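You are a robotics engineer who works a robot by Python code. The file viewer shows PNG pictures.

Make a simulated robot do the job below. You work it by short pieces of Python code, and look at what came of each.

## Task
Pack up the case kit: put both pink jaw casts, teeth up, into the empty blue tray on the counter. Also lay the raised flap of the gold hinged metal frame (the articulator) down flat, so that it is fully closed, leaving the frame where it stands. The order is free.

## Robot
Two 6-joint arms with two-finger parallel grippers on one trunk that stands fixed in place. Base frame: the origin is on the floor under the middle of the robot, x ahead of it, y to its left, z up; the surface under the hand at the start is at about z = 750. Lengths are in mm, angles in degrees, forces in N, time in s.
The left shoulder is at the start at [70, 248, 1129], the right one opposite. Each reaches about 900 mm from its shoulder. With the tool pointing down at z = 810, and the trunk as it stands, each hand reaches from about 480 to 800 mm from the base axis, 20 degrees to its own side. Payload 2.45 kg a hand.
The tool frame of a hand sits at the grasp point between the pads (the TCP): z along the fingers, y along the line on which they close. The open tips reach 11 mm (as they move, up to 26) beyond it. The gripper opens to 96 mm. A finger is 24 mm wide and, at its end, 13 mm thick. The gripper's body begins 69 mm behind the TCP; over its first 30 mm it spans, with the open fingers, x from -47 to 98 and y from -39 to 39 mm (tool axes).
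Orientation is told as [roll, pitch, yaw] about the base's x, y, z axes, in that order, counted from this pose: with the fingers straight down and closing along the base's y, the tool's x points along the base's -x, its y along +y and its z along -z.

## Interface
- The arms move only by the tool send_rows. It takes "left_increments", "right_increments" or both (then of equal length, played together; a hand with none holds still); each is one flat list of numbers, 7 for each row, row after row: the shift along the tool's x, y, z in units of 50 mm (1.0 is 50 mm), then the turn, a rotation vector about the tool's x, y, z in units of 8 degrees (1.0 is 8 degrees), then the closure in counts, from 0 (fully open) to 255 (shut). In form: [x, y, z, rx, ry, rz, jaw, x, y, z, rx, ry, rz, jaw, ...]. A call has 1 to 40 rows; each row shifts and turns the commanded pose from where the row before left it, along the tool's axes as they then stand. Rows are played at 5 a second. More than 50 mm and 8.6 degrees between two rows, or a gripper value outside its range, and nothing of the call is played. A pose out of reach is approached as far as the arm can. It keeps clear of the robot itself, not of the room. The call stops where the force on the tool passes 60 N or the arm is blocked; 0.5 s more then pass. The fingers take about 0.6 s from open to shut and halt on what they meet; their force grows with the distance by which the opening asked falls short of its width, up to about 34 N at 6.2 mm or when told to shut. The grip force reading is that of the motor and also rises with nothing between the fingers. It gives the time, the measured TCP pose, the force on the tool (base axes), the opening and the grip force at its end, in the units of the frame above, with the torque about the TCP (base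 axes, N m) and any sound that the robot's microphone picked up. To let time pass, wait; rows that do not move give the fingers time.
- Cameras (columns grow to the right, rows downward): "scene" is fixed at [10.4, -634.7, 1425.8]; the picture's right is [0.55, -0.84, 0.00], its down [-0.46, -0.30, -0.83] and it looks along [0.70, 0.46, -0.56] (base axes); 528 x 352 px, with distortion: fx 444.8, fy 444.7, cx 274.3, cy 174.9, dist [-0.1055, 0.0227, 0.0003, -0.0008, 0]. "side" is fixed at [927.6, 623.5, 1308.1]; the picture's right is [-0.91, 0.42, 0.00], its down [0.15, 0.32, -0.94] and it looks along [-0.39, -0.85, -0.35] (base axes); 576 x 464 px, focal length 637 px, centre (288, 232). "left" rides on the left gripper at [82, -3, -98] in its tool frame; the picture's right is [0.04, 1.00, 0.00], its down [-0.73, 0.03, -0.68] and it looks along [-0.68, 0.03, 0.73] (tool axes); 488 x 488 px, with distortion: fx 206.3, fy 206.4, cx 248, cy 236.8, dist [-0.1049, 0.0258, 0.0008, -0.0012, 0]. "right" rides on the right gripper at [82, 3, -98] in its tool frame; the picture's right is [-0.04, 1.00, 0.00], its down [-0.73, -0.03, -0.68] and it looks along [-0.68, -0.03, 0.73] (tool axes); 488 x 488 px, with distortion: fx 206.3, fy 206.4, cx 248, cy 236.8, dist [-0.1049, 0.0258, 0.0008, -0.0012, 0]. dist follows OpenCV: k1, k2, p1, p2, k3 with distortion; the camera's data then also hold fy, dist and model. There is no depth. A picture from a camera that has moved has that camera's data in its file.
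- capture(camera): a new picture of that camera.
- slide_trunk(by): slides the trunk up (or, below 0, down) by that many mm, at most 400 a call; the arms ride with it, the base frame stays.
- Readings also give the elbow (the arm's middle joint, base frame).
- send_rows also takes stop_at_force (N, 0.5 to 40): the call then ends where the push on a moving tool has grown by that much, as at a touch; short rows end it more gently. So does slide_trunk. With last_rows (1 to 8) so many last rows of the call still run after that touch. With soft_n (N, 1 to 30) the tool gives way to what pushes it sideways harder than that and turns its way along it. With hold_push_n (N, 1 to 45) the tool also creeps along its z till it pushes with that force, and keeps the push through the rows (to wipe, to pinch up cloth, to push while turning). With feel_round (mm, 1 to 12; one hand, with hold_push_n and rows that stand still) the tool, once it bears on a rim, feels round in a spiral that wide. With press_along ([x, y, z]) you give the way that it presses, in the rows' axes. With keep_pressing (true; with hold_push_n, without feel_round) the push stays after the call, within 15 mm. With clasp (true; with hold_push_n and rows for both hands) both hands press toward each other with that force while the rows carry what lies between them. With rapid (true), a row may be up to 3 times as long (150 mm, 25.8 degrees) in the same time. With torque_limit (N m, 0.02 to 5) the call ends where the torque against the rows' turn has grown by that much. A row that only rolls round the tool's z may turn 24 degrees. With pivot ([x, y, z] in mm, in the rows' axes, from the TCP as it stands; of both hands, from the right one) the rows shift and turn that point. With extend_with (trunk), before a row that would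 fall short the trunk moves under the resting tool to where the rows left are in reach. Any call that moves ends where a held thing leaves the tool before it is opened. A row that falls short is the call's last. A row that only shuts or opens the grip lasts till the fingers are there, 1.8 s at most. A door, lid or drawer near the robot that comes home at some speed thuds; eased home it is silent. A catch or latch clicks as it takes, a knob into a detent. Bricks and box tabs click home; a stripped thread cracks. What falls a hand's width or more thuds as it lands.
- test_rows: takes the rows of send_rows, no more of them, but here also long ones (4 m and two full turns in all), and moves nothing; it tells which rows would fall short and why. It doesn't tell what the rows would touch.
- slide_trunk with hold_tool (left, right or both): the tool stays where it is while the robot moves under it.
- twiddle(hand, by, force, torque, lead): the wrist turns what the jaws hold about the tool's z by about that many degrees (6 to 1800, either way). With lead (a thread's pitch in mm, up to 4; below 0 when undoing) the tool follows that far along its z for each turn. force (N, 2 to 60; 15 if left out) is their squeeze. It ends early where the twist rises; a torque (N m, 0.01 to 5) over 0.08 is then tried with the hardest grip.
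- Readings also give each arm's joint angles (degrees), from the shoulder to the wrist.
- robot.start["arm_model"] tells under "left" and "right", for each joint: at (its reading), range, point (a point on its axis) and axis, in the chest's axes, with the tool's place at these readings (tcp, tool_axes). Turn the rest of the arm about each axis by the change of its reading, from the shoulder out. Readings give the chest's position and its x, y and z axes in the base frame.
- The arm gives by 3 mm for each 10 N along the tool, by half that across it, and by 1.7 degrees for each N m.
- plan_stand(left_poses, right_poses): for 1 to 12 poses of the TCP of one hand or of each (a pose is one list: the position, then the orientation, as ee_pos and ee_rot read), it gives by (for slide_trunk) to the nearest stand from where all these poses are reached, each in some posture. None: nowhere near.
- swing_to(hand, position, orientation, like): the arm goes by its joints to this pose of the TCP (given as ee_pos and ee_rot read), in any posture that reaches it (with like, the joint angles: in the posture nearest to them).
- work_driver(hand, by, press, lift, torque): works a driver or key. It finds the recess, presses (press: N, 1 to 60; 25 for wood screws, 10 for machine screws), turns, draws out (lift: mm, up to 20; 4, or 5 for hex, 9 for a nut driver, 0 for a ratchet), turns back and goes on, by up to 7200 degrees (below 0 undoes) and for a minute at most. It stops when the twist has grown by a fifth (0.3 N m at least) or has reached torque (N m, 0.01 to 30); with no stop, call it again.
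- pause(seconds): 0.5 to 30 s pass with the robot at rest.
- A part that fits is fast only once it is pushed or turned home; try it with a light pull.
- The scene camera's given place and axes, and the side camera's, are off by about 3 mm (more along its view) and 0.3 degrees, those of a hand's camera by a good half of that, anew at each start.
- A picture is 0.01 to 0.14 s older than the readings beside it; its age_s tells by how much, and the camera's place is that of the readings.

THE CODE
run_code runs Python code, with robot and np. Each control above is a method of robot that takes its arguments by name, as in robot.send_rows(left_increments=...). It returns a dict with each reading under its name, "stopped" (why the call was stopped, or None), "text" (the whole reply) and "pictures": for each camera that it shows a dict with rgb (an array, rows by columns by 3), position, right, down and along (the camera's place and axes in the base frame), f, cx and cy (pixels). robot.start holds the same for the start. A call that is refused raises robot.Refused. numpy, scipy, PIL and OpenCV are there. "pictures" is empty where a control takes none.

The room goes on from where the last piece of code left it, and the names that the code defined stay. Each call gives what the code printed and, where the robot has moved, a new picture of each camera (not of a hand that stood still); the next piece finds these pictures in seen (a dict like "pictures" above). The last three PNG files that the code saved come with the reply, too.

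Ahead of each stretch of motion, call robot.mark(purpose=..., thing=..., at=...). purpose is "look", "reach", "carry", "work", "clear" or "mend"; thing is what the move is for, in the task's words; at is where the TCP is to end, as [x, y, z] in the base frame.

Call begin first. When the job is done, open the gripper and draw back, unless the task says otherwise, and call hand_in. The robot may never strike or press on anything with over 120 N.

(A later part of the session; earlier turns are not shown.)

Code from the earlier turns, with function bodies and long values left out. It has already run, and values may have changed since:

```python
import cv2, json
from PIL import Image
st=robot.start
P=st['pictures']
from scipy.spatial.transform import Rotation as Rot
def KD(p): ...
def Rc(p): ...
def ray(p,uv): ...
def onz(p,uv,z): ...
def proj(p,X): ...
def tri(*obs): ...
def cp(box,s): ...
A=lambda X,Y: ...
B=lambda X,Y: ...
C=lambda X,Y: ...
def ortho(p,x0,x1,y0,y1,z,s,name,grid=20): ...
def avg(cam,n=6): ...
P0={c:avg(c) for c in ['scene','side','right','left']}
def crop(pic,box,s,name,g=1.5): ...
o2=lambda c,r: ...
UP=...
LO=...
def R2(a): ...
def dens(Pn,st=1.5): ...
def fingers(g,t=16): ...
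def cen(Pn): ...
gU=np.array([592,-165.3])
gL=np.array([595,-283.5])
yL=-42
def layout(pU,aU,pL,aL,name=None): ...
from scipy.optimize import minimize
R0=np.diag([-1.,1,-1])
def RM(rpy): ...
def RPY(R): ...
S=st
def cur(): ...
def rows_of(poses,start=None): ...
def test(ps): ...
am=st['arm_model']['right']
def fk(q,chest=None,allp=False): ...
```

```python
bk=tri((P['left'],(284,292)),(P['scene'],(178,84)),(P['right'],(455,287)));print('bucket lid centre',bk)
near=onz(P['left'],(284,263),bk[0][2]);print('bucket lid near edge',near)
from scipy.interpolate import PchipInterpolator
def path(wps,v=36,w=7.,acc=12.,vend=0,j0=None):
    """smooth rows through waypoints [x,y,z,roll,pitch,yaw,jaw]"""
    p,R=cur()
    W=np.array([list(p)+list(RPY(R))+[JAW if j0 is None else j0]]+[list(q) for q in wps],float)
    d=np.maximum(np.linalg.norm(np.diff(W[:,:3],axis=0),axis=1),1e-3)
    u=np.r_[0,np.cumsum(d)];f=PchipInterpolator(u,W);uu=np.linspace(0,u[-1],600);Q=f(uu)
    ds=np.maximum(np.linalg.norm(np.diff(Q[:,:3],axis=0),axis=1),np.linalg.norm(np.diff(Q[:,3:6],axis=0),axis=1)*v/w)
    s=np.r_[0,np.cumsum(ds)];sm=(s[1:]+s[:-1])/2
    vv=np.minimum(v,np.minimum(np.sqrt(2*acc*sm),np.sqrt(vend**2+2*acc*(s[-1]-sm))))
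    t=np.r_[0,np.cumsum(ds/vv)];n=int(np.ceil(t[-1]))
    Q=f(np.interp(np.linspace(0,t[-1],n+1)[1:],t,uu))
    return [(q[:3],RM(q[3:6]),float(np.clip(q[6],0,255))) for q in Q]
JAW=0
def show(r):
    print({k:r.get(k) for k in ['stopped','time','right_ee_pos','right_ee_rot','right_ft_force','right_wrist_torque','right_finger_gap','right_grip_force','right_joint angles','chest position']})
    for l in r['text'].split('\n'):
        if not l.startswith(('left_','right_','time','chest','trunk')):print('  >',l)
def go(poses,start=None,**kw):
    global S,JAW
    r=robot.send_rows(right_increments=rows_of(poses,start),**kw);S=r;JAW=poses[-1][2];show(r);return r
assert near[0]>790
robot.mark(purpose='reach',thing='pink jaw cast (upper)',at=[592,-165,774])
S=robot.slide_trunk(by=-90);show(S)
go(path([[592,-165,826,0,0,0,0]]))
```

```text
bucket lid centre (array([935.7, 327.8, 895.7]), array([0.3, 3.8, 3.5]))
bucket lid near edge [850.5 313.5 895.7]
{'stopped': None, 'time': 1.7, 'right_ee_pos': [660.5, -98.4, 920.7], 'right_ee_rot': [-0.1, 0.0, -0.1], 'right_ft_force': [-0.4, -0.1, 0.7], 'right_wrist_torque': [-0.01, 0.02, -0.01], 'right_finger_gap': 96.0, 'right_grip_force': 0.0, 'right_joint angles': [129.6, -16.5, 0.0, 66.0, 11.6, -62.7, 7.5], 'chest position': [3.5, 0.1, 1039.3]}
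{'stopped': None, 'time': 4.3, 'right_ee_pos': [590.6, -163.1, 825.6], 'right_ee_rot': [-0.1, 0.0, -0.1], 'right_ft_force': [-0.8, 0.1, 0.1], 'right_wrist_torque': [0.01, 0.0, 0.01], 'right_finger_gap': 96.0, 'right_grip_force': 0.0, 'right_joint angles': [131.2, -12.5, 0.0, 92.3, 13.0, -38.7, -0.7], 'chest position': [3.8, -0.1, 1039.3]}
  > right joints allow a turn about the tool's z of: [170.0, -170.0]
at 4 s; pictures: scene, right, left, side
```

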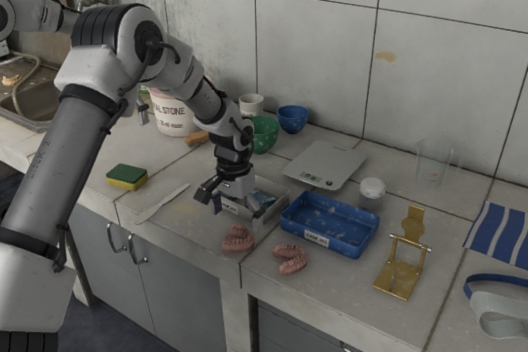

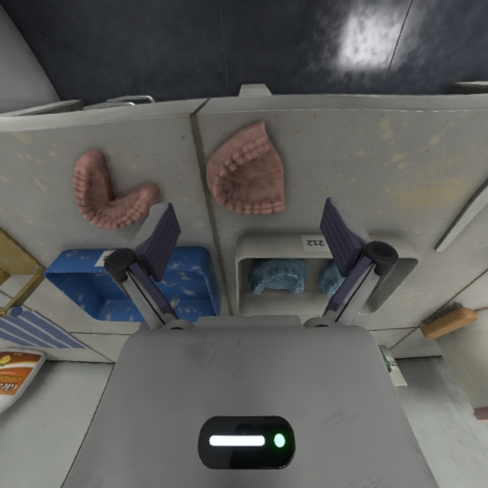

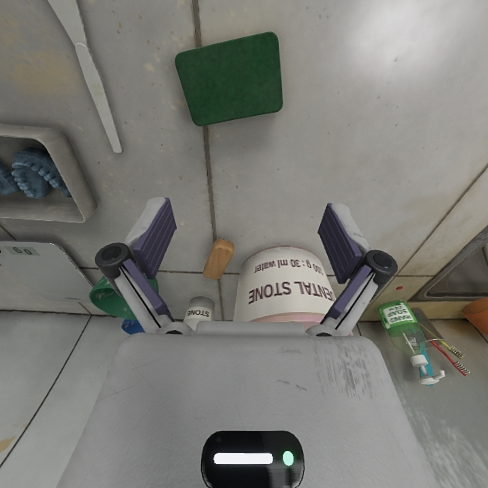

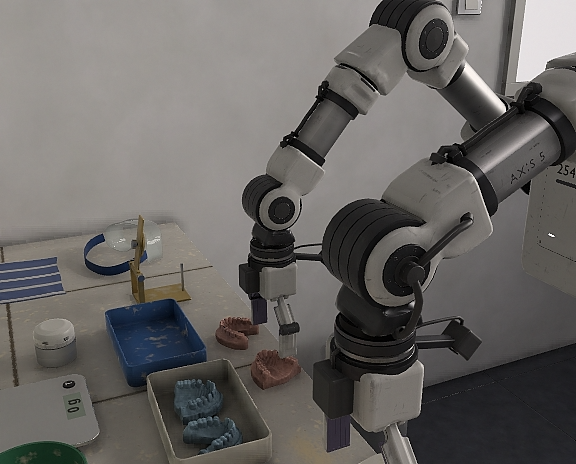

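```python
P1={c:avg(c,4) for c in ['right']}
r=robot.capture(camera='right');print(r['text'])
ortho(P1['right'],530,650,-340,-115,760,6,'a.png',10)
crop(P1['right'],(130,100,370,290),5,'b.png')
ortho(P0['right'],530,650,-340,-115,760,6,'c.png',10)
```

```text
taken
at 4 s; pictures: a.png, b.png, c.png
```

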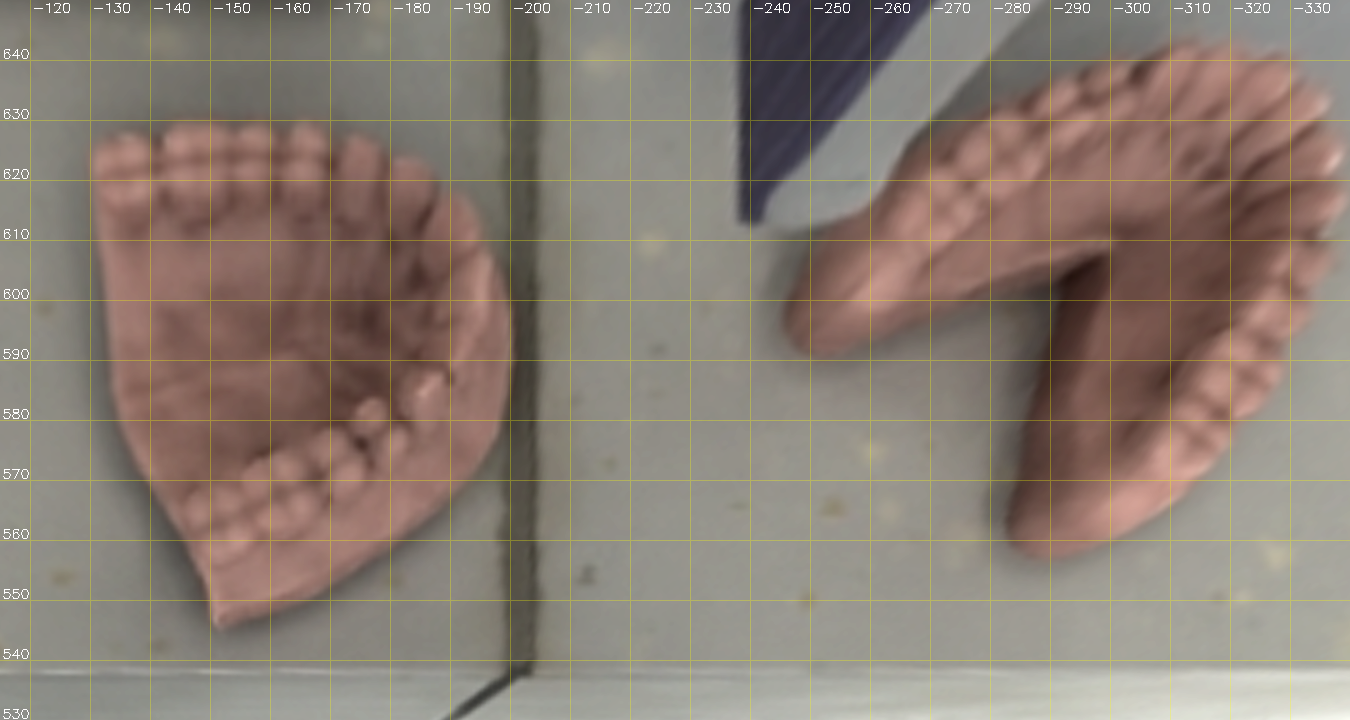

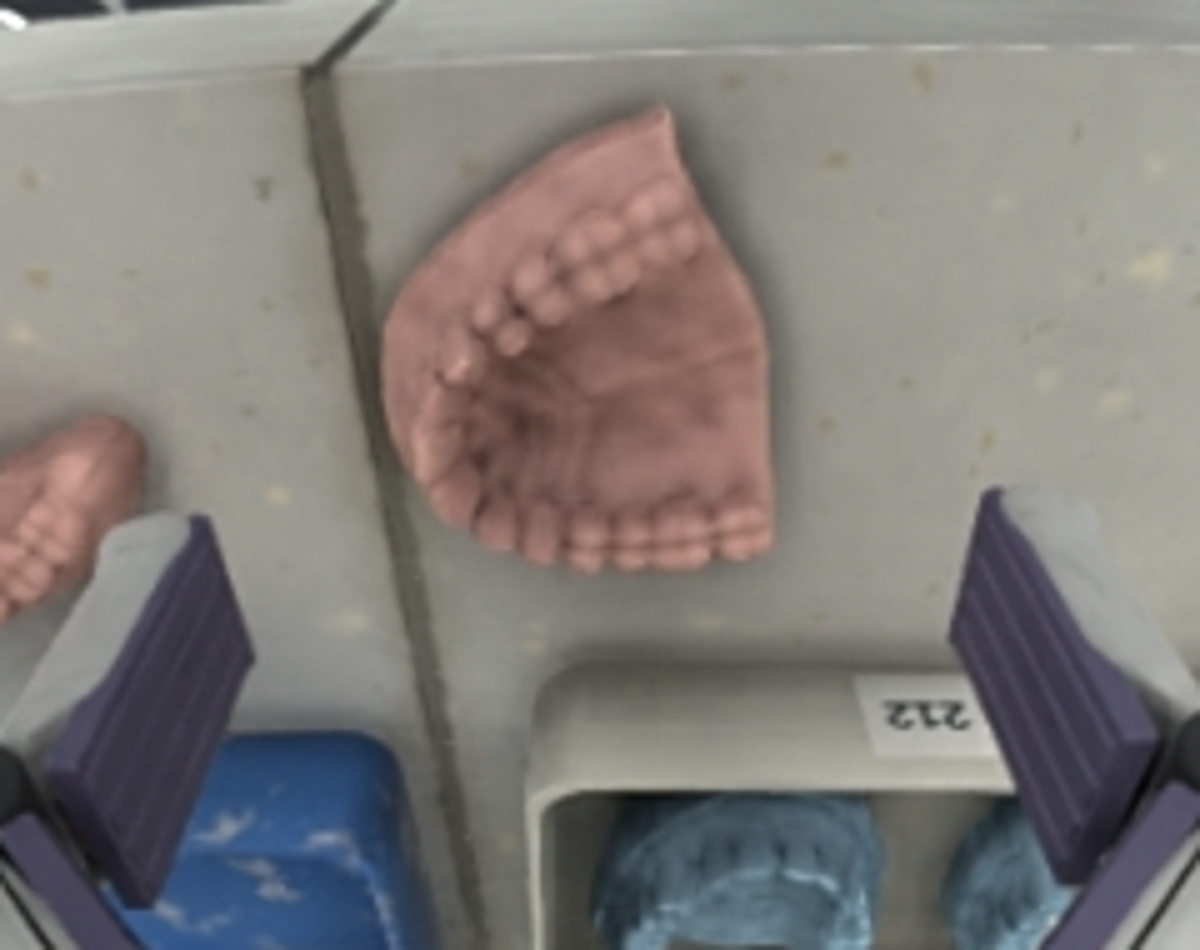

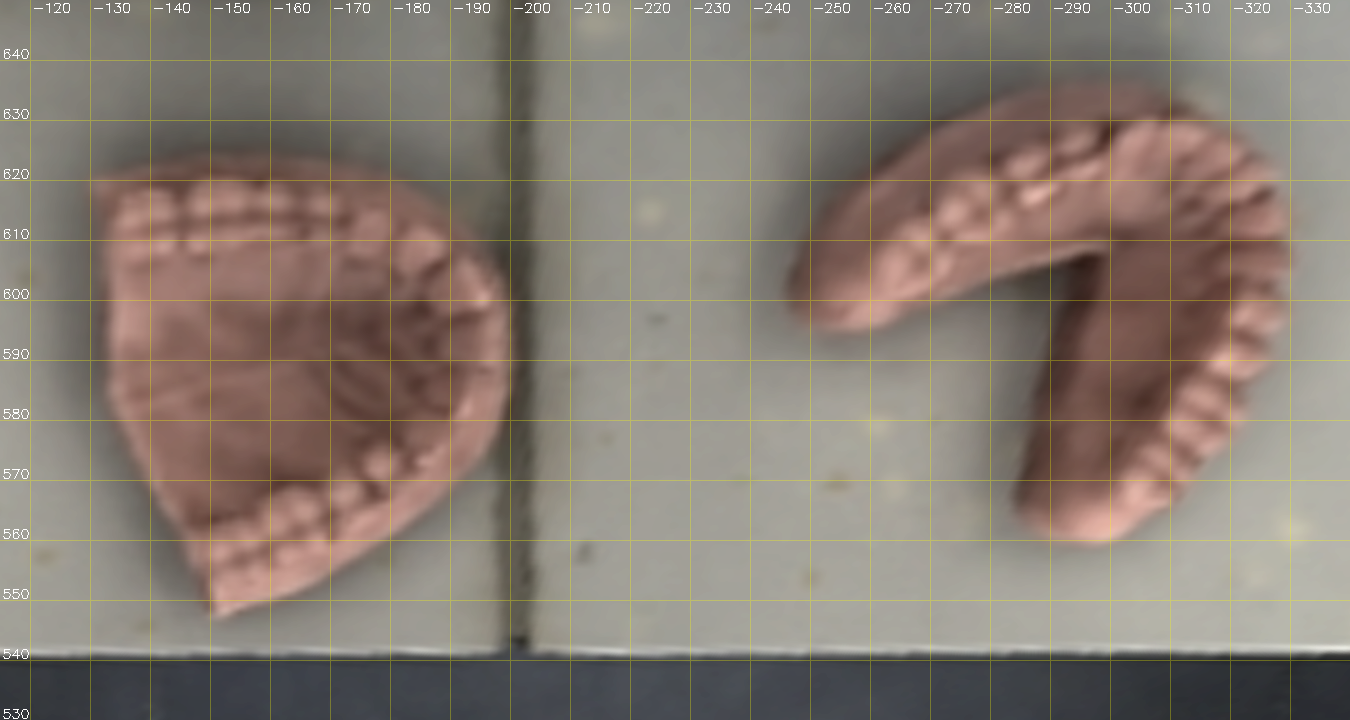

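```python
def O(p,c,r,z=760): 
    x,y=o2(c,r);return (p,tuple(proj(p,[x,y,z])[0]))
for n,a,b in [('spot',(588,574),(585,552)),('spot',(807,600),(811,578)),('spot',(833,507),(836,484)),('spot',(652,243),(651,212)),('spot',(658,349),(657,320)),('spot',(1275,553),(1293,530)),('spot',(873,451),(877,425)),('corner',(220,626),(216,614)),('apex',(112,395),(108,392)),('molar',(205,168),(222,222)),('notch',(1108,250),(1104,250)),('premolar',(371,415),(383,462))]:
    print(n,tri(O(P1['right'],*a),O(P0['right'],*b)))
# finger corners in the tool frame
p,R=cur();f=cp((130,100),5)
for uv,y in [((208,517),-48),((256,658),-48),((983,492),48),((949,636),48),((150,905),-48),((1062,882),48)]:
    o,d=ray(P1['right'],f(*uv));o=R.T@(o-p);d=R.T@d;print(o+d*(y-o[1])/d[1], o+d*(11-o[2])/d[2])
```

```text
spot (array([ 557.4, -216.4,  749.1]), array([0.1, 0.1]))
spot (array([ 552.8, -255.3,  748.9]), array([0.2, 0.2]))
spot (array([ 569. , -259.2,  750. ]), array([0.3, 0.3]))
spot (array([ 615.7, -227.4,  749.8]), array([0.1, 0.1]))
spot (array([ 597.2, -228.7,  749.3]), array([0.2, 0.2]))
spot (array([ 561. , -337.7,  749.7]), array([0.2, 0.2]))
spot (array([ 579.1, -266.6,  749.5]), array([0.3, 0.3]))
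corner (array([ 547. , -151.6,  754.7]), array([0.3, 0.3]))
apex (array([ 584.8, -133.3,  758.5]), array([0.1, 0.1]))
molar (array([ 611.7, -149.9,  774.7]), array([0.3, 0.3]))
notch (array([ 608.3, -299.2,  760.2]), array([0.3, 0.3]))
premolar (array([ 573.4, -175. ,  776.9]), array([0.2, 0.2]))
[ 13.6 -48.    8.3] [ 11.9 -49.3  11. ]
[-10.  -48.    8.5] [-12.1 -49.1  11. ]
[13.5 48.   8.2] [11.7 49.2 11. ]
[-9.3 48.   7.9] [-11.9  49.3  11. ]
[ -6.1 -48.  -35.9] [-71.2 -85.3  11. ]
[ -5.6  48.  -36.3] [-71.3  82.2  11. ]
at 4 s; pictures: none, as the robot has not moved
```

```python
robot.mark(purpose='reach',thing='pink jaw cast (upper)',at=[592,-166.7,773.5])
go(path([[592,-166.7,800,0,0,3,14],[592,-166.7,773.5,0,0,3,28]],acc=9))
def hold(js):
    p,R=cur();return [(p,R,j) for j in js]
p,R=cur()
if 772<p[2]<775 and abs(p[1]+166.7)<3:
    go(hold([55,80,105,130,130]))
```

```text
{'stopped': None, 'time': 5.7, 'right_ee_pos': [591.9, -164.7, 774.1], 'right_ee_rot': [0.1, 0.2, 3.3], 'right_ft_force': [-0.4, 0.7, -0.2], 'right_wrist_torque': [0.0, -0.02, 0.0], 'right_finger_gap': 85.3, 'right_grip_force': 0.0, 'right_joint angles': [124.9, -11.8, 0.0, 91.0, 12.3, -33.7, -3.8], 'chest position': [3.9, -0.1, 1039.3]}
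  > right joints allow a turn about the tool's z of: [170.0, -170.0]
{'stopped': None, 'time': 7.5, 'right_ee_pos': [591.6, -165.2, 774.4], 'right_ee_rot': [0.2, -0.2, 3.3], 'right_ft_force': [-0.3, 0.4, 3.2], 'right_wrist_torque': [-0.1, 0.01, -0.02], 'right_finger_gap': 66.6, 'right_grip_force': 31.5, 'right_joint angles': [125.0, -11.8, 0.0, 91.3, 12.3, -33.4, -3.9], 'chest position': [3.6, 0.0, 1039.3]}
  > right joints allow a turn about the tool's z of: [170.0, -170.0]
at 8 s; pictures: scene, right, side
```

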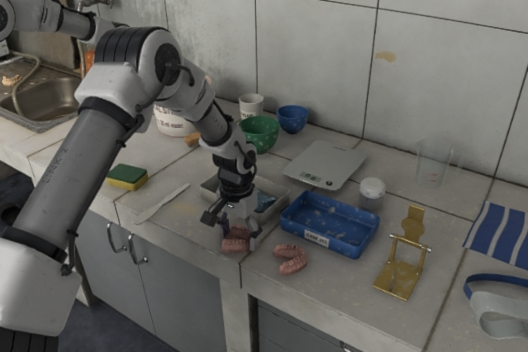

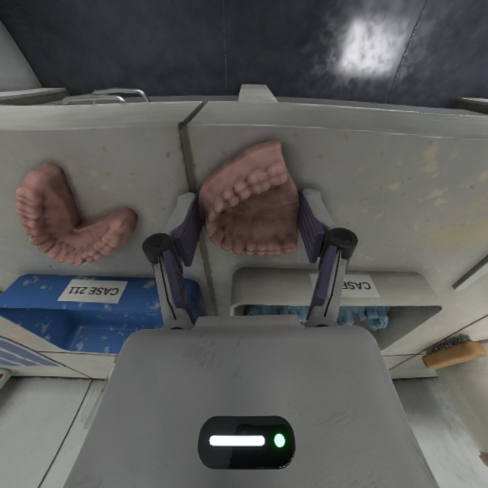

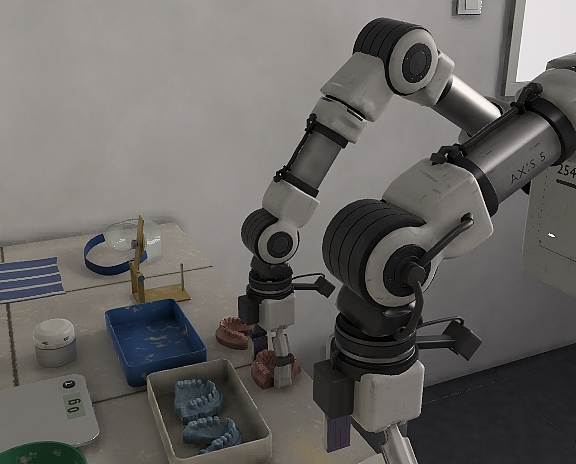

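```python
G1=seen['right'];G1pose=cur()
robot.mark(purpose='carry',thing='pink jaw cast (upper)',at=[733,-271,777])
ps=path([[594,-167,812,0,0,2,130],[650,-209,848,0,0,-16,130],[715,-258,843,0,0,-35,130],[733,-271,822,0,0,-39,130]])
print(np.array([q[0] for q in ps]))
go(ps)
```

```text
[[ 591.7 -165.2  780.4]
 [ 592.4 -165.8  796.5]
 [ 598.1 -170.1  821.2]
 [ 617.8 -184.8  837.7]
 [ 638.3 -200.2  846.3]
 [ 659.2 -215.9  847.9]
 [ 680.2 -231.9  847. ]
 [ 702.3 -248.6  845. ]
 [ 721.5 -262.7  838.9]
 [ 730.1 -268.9  826.8]
 [ 733.  -271.   822. ]]
{'stopped': None, 'time': 10.2, 'right_ee_pos': [733.7, -273.4, 818.9], 'right_ee_rot': [-0.2, 0.4, -38.9], 'right_ft_force': [0.3, -1.1, -0.8], 'right_wrist_torque': [0.02, 0.01, -0.04], 'right_finger_gap': 66.6, 'right_grip_force': 31.3, 'right_joint angles': [109.4, 2.5, 0.0, 44.6, -0.8, -64.9, 36.9], 'chest position': [5.0, -0.0, 1038.8]}
  > right joints allow a turn about the tool's z of: [130.0, -210.0]
at 10 s; pictures: scene, right, side
```

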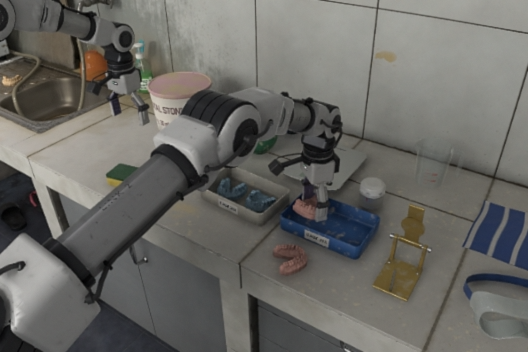

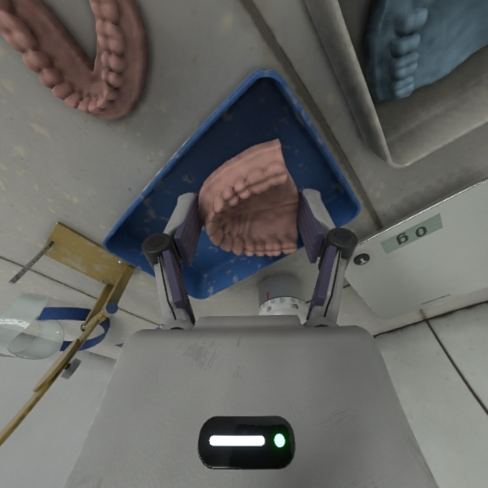

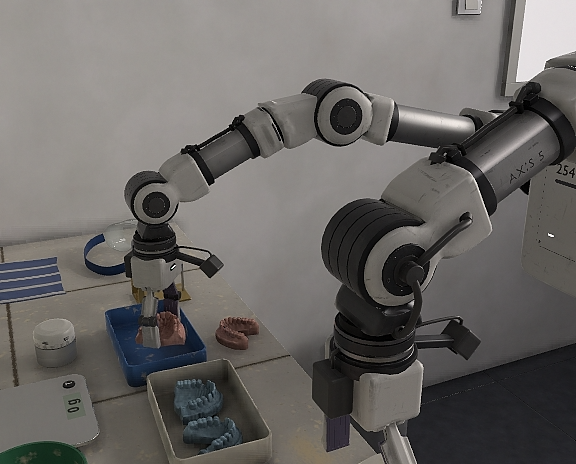

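```python
P2={c:avg(c,4) for c in ['right']}
ortho(P2['right'],660,820,-430,-195,788,5.5,'a.png',10)
ortho(P0['right'],660,820,-430,-195,788,5.5,'b.png',10)
ortho(P0['right'],660,820,-430,-195,752,5.5,'c.png',10)
```

```text
at 10 s; pictures: a.png, b.png, c.png
```

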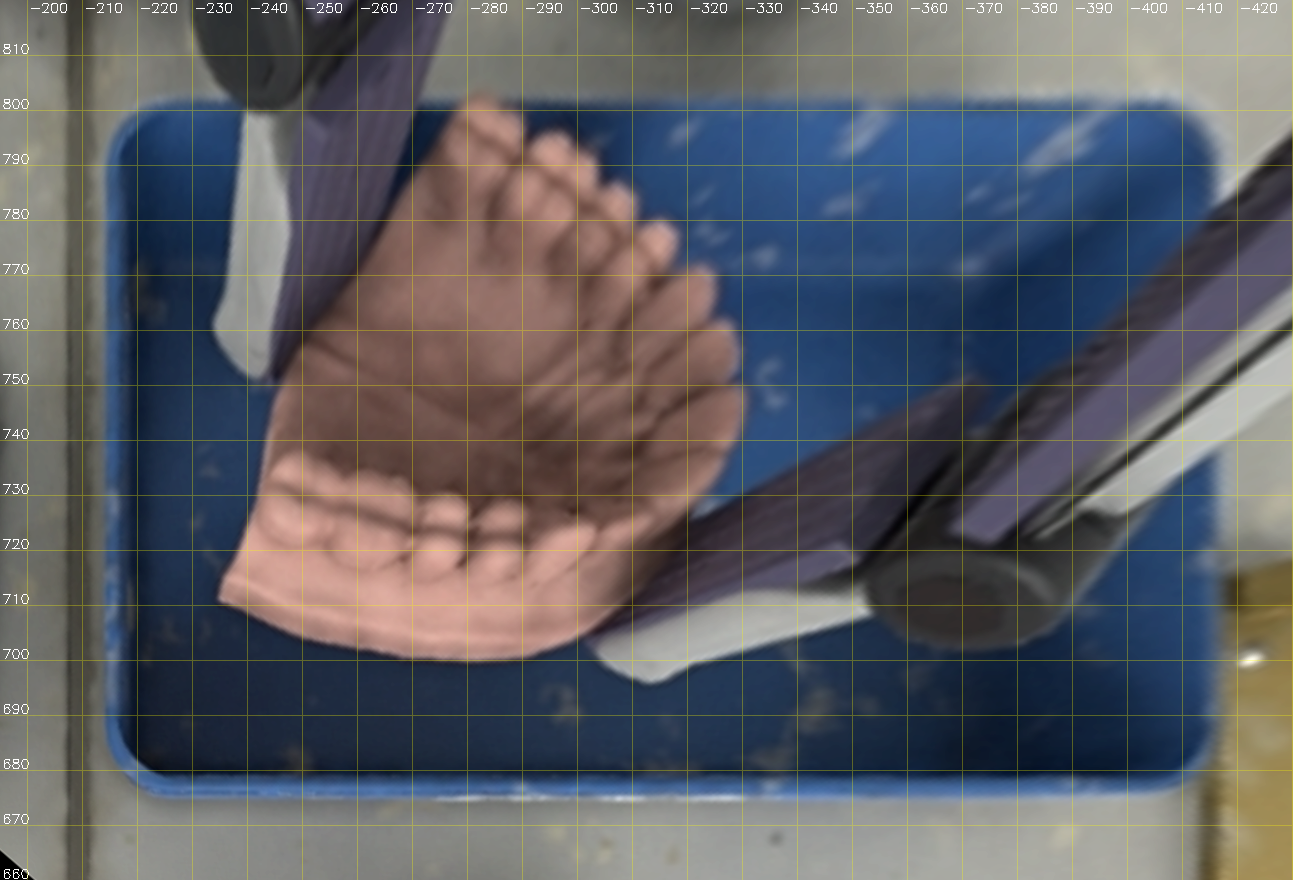

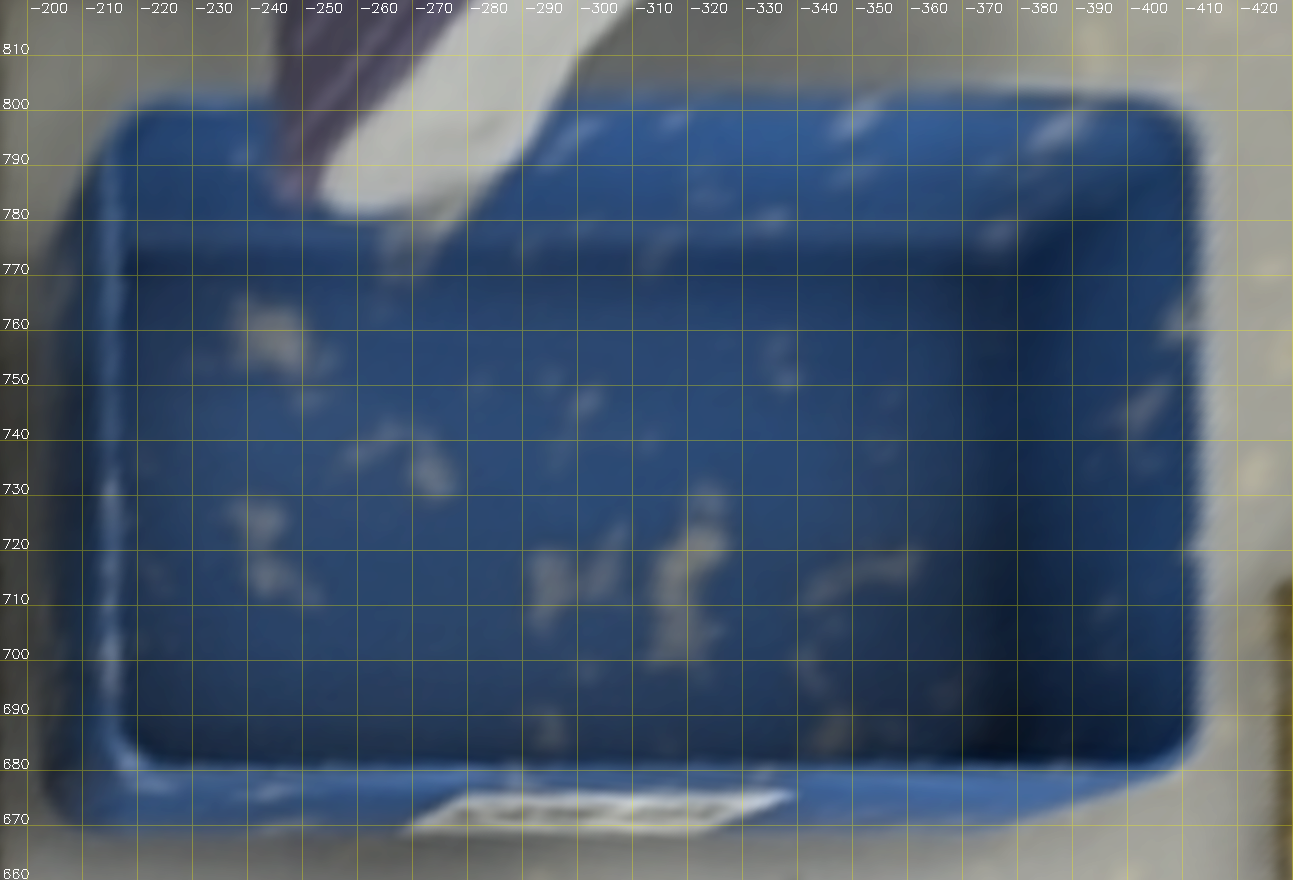

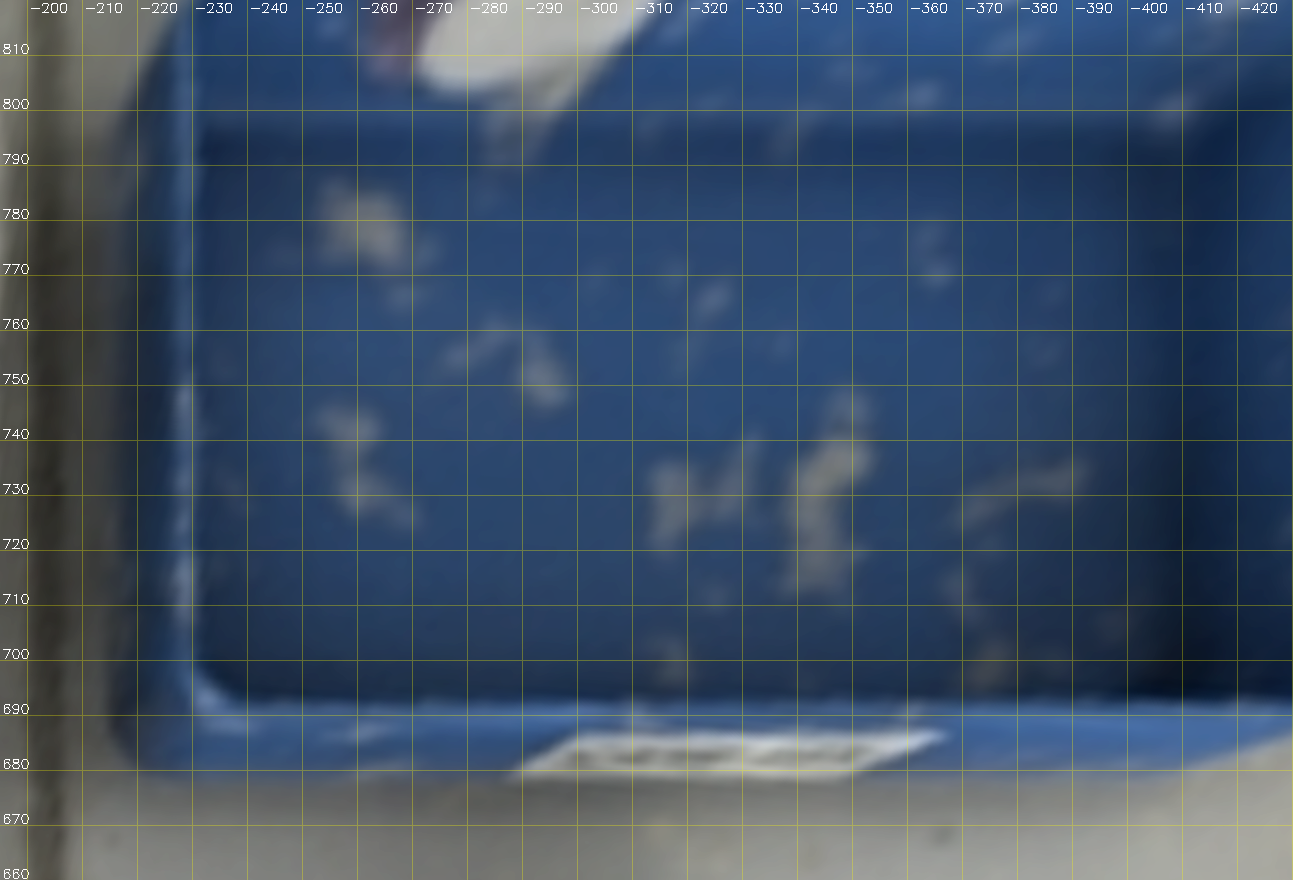

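```python
def lower(xy,yaw,zs,j):
    p,R=cur();out=[];r0=RPY(R)
    for i,z in enumerate(zs):
        a=min(1,(i+1)/3);out.append((np.r_[p[:2]*(1-a)+np.array(xy)*a,z],RM(r0*(1-a)+np.array([0,0,yaw])*a),j))
    return out
zs=[814,809,804,799,794,789,785,782,780,778.5,777,775.5,774,773]
go(lower((732.5,-271.5),-39,zs,130),stop_at_force=3.5)
```

```text
{'stopped': "stopped in row 14 (right hand): the force on the tool changed by as much as was asked; the commanded pose now lies on the row's line, as far along as the tool got", 'time': 13.7, 'right_ee_pos': [733.7, -271.3, 777.7], 'right_ee_rot': [0.1, -0.1, -39.3], 'right_ft_force': [-0.1, -0.5, 0.9], 'right_wrist_torque': [-0.02, 0.02, 0.03], 'right_finger_gap': 66.6, 'right_grip_force': 31.8, 'right_joint angles': [105.6, 2.1, 0.0, 44.3, -0.8, -60.8, 37.6], 'chest position': [4.9, 0.2, 1038.7]}
  > right joints allow a turn about the tool's z of: [130.0, -210.0]
  > stopped in row 14 (right hand): the force on the tool changed by as much as was asked; the commanded pose now lies on the row's line, as far along as the tool got
at 14 s; pictures: scene, right, side
```

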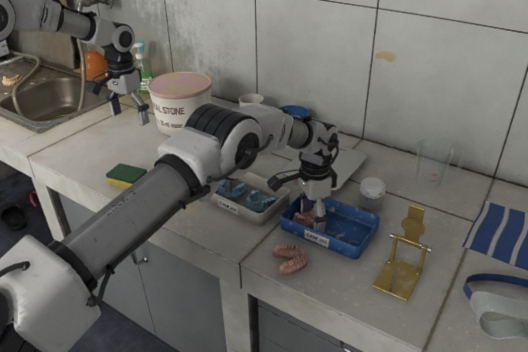

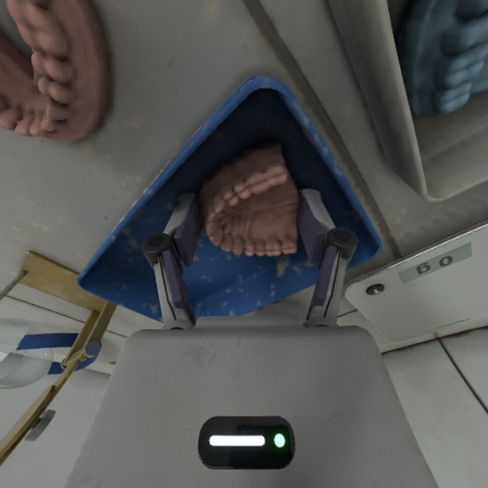

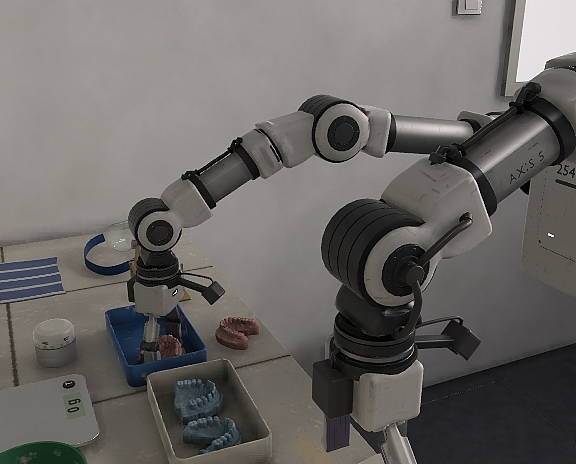

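```python
robot.mark(purpose='clear',thing='pink jaw cast (upper)',at=[733.7,-271.3,777.7])
go(hold([56]))
robot.mark(purpose='reach',thing='pink jaw cast (lower)',at=[595,-286.5,772.5])
p,R=cur()
ps=path([[p[0],p[1],800,0,0,-39.3,56],[p[0]-2,p[1],822,0,0,-39.3,56],[690,-276,842,0,0,-41,40],[625,-283,838,0,0,-43,20],[595,-286.5,818,0,0,-44,15]])
print(np.array([q[0] for q in ps]))
if S['right_finger_gap']>72: go(ps)
```

```text
{'stopped': None, 'time': 15.2, 'right_ee_pos': [732.9, -272.5, 778.7], 'right_ee_rot': [0.1, -0.1, -39.3], 'right_ft_force': [-0.5, -0.2, 1.3], 'right_wrist_torque': [-0.01, -0.01, 0.0], 'right_finger_gap': 74.8, 'right_grip_force': 0.1, 'right_joint angles': [105.9, 2.1, 0.0, 44.9, -0.8, -60.6, 37.7], 'chest position': [4.8, 0.1, 1038.8]}
  > right joints allow a turn about the tool's z of: [130.0, -210.0]
[[ 732.9 -272.5  784.5]
 [ 732.9 -272.5  800.3]
 [ 729.1 -272.6  825.6]
 [ 700.7 -275.   840.6]
 [ 668.1 -278.2  841.5]
 [ 635.6 -281.8  839.2]
 [ 611.3 -284.6  832.1]
 [ 599.2 -286.   822. ]
 [ 595.  -286.5  818. ]]
{'stopped': None, 'time': 18.1, 'right_ee_pos': [595.4, -286.5, 815.7], 'right_ee_rot': [0.1, 0.1, -43.9], 'right_ft_force': [-0.6, -0.2, -0.9], 'right_wrist_torque': [0.0, 0.01, 0.01], 'right_finger_gap': 91.0, 'right_grip_force': 0.1, 'right_joint angles': [129.6, 5.5, 0.0, 92.3, -5.7, -37.0, 44.2], 'chest position': [4.8, -0.5, 1038.7]}
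  > right joints allow a turn about the tool's z of: [120.0, -210.0]
at 18 s; pictures: scene, right, side
```

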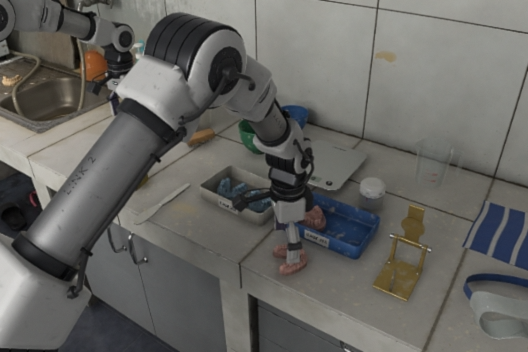

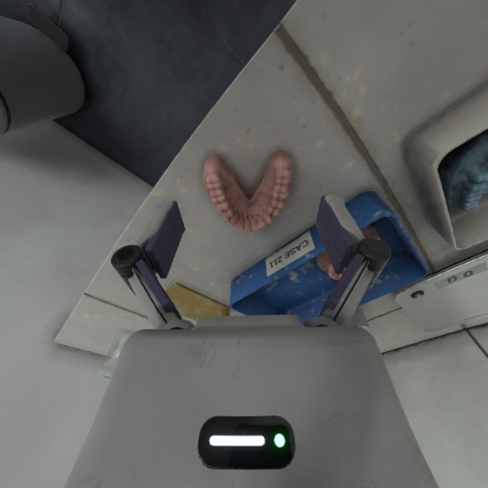

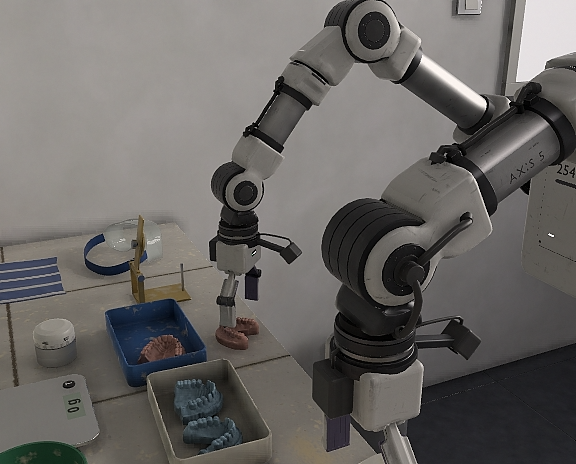

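```python
P3={c:avg(c,4) for c in ['right']}
def draw(im,Q,x1,y1,s,col=(0,255,0)):
    cv2.polylines(im,[np.c_[(y1-Q[:,1])*s,(x1-Q[:,0])*s].round().astype(np.int32)],True,col,1)
for pp,nm in ((P3,'a.png'),(P0,'b.png')):
    im=ortho(pp['right'],540,660,-350,-225,758,8,nm,10)
    for f_ in fingers(74,13): draw(im,f_@R2(-44).T+[595,-286.5],660,-225,8)
    Image.fromarray(im).save(nm)
```

```text
at 18 s; pictures: a.png, b.png
```

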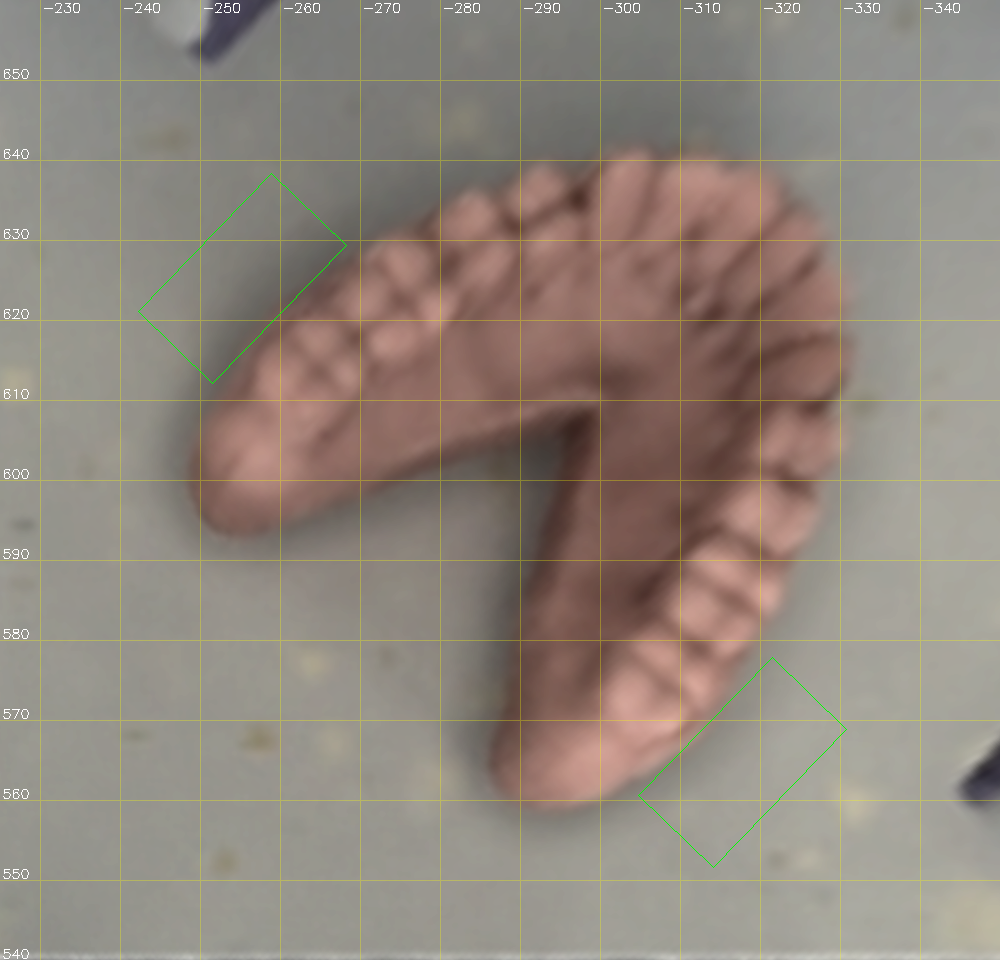

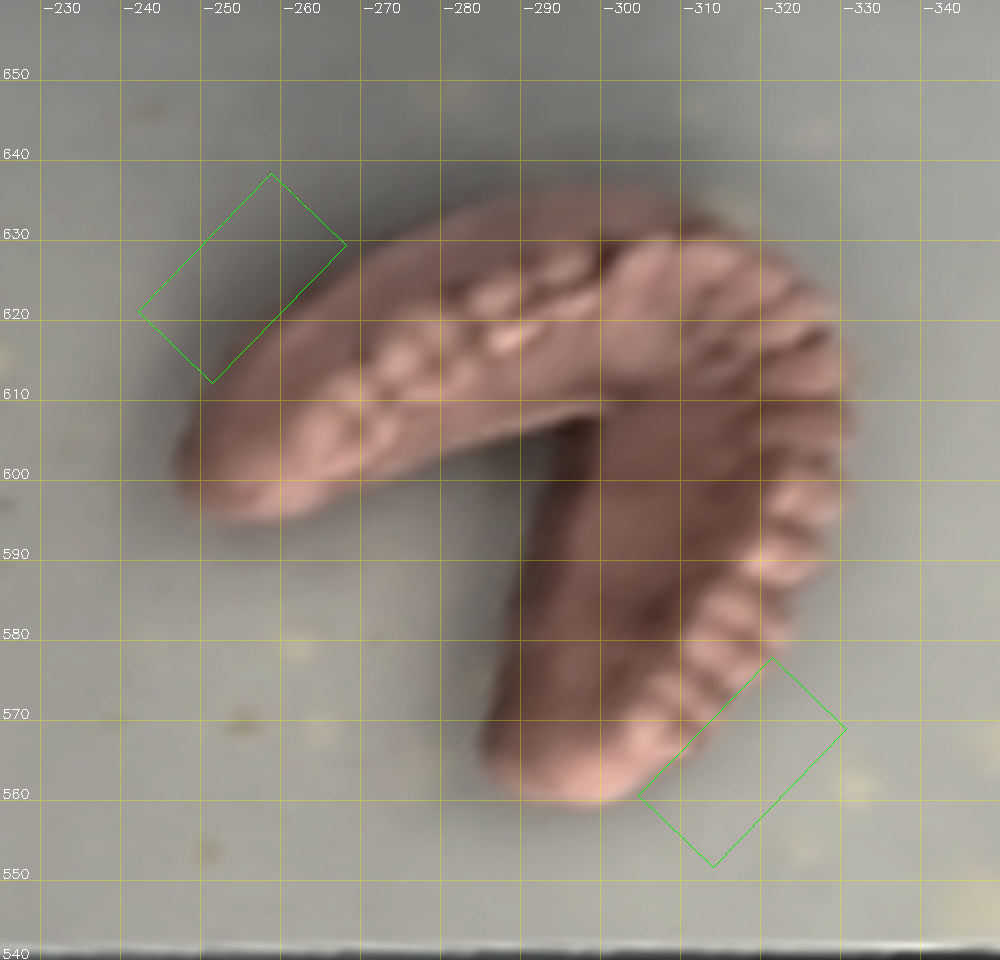

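```python
robot.mark(purpose='reach',thing='pink jaw cast (lower)',at=[595.5,-286.5,771.5])
go(path([[595.5,-286.5,771.5,0,0,-44,15]],acc=9))
p,R=cur()
if 769.5<p[2]<773.5:
    go(hold([35,58,85,110,110]))
```

```text
{'stopped': None, 'time': 19.5, 'right_ee_pos': [593.5, -286.7, 772.1], 'right_ee_rot': [-0.2, -0.2, -43.9], 'right_ft_force': [0.0, 1.3, -0.3], 'right_wrist_torque': [0.0, 0.0, 0.01], 'right_finger_gap': 91.0, 'right_grip_force': 0.1, 'right_joint angles': [124.7, 5.4, 0.0, 92.0, -6.3, -32.3, 44.8], 'chest position': [4.9, -0.5, 1038.7]}
  > right joints allow a turn about the tool's z of: [120.0, -210.0]
{'stopped': None, 'time': 21.3, 'right_ee_pos': [593.9, -286.4, 771.6], 'right_ee_rot': [-0.2, -0.1, -44.0], 'right_ft_force': [-0.5, 0.0, 0.4], 'right_wrist_torque': [0.03, -0.05, 0.01], 'right_finger_gap': 74.0, 'right_grip_force': 30.5, 'right_joint angles': [124.7, 5.4, 0.0, 92.0, -6.2, -32.5, 44.7], 'chest position': [4.8, -0.4, 1038.7]}
  > right joints allow a turn about the tool's z of: [120.0, -210.0]
at 21 s; pictures: scene, right, side
```

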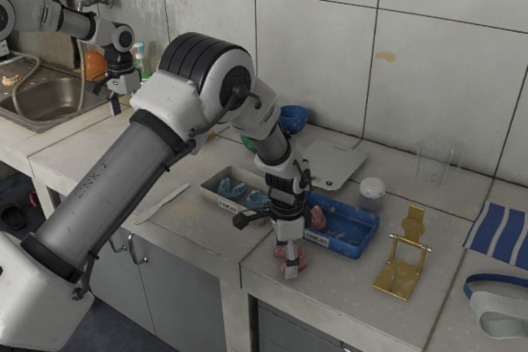

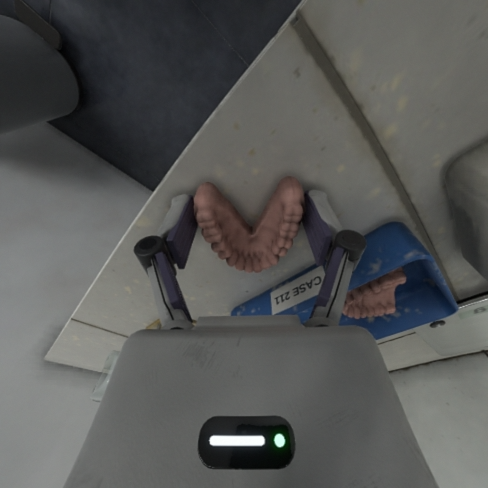

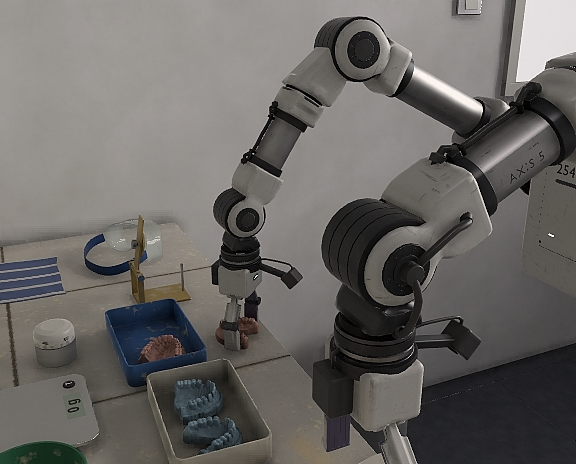

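```python
G2=seen['right'];G2pose=cur()
robot.mark(purpose='carry',thing='pink jaw cast (lower)',at=[738,-352,775])
ps=path([[596,-287.5,810,0,0,-44,110],[652,-313,845,0,0,-45,110],[719,-343,841,0,0,-46,110],[738,-351,821,0,0,-46,110]])
t=robot.test_rows(right_increments=rows_of(ps+[(np.array([738,-352,771.]),RM([0,0,-46]),110)]))['text'];print(t)
if 'every row' in t: go(ps)
P4={c:avg(c,4) for c in ['right']}
im=ortho(P4['right'],660,820,-430,-195,760,5.5,'a.png',10)
```

```text
every row is in reach
{'stopped': None, 'time': 24.2, 'right_ee_pos': [740.0, -351.1, 822.9], 'right_ee_rot': [0.2, -0.2, -45.8], 'right_ft_force': [0.6, -0.6, -0.5], 'right_wrist_torque': [-0.01, 0.03, -0.01], 'right_finger_gap': 74.0, 'right_grip_force': 30.3, 'right_joint angles': [106.2, 9.1, 0.0, 36.5, -2.7, -69.1, 38.0], 'chest position': [5.5, -0.1, 1040.6]}
  > right joints allow a turn about the tool's z of: [130.0, -210.0]
at 24 s; pictures: scene, right, side, a.png
```

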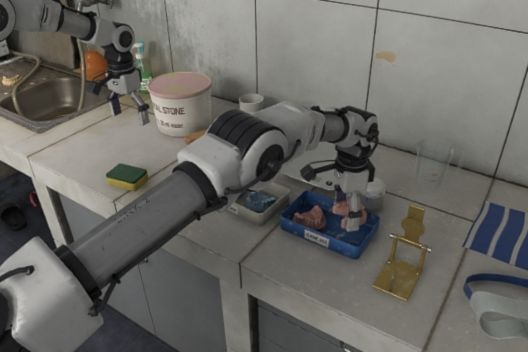

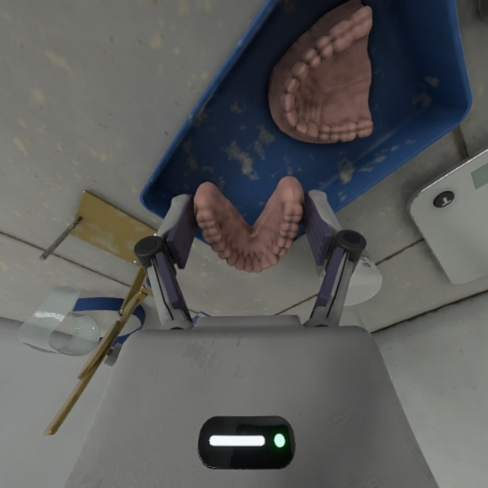

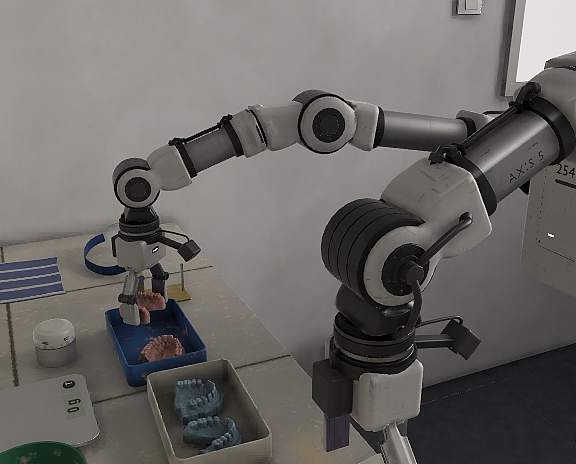

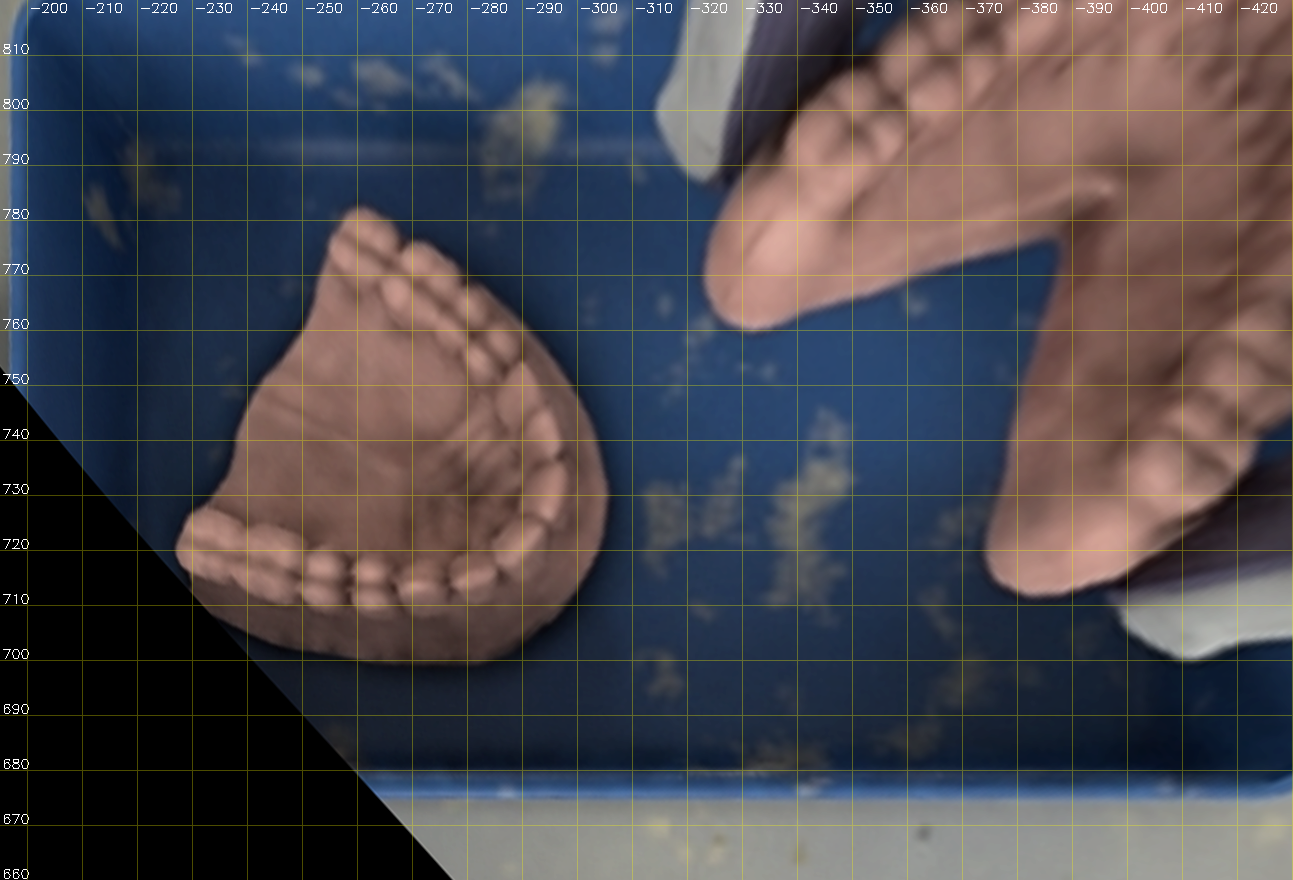

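```python
zs=[818,813,808,803,798,793,788,783.5,780,777.5,776,774.5,773,771.5,770.3,769.3]
go(lower((739,-352),-46,zs,110),stop_at_force=3.5)
```

```text
{'stopped': "stopped in row 13 (right hand): the force on the tool changed by as much as was asked; the commanded pose now lies on the row's line, as far along as the tool got", 'time': 27.3, 'right_ee_pos': [737.2, -352.7, 776.0], 'right_ee_rot': [-0.2, -0.1, -46.3], 'right_ft_force': [-0.1, 1.0, 1.7], 'right_wrist_torque': [-0.08, 0.06, -0.03], 'right_finger_gap': 74.0, 'right_grip_force': 30.2, 'right_joint angles': [101.9, 9.3, 0.0, 35.9, -2.2, -65.6, 38.2], 'chest position': [5.2, -0.0, 1040.5]}
  > right joints allow a turn about the tool's z of: [130.0, -210.0]
  > stopped in row 13 (right hand): the force on the tool changed by as much as was asked; the commanded pose now lies on the row's line, as far along as the tool got
at 27 s; pictures: scene, right, side
```

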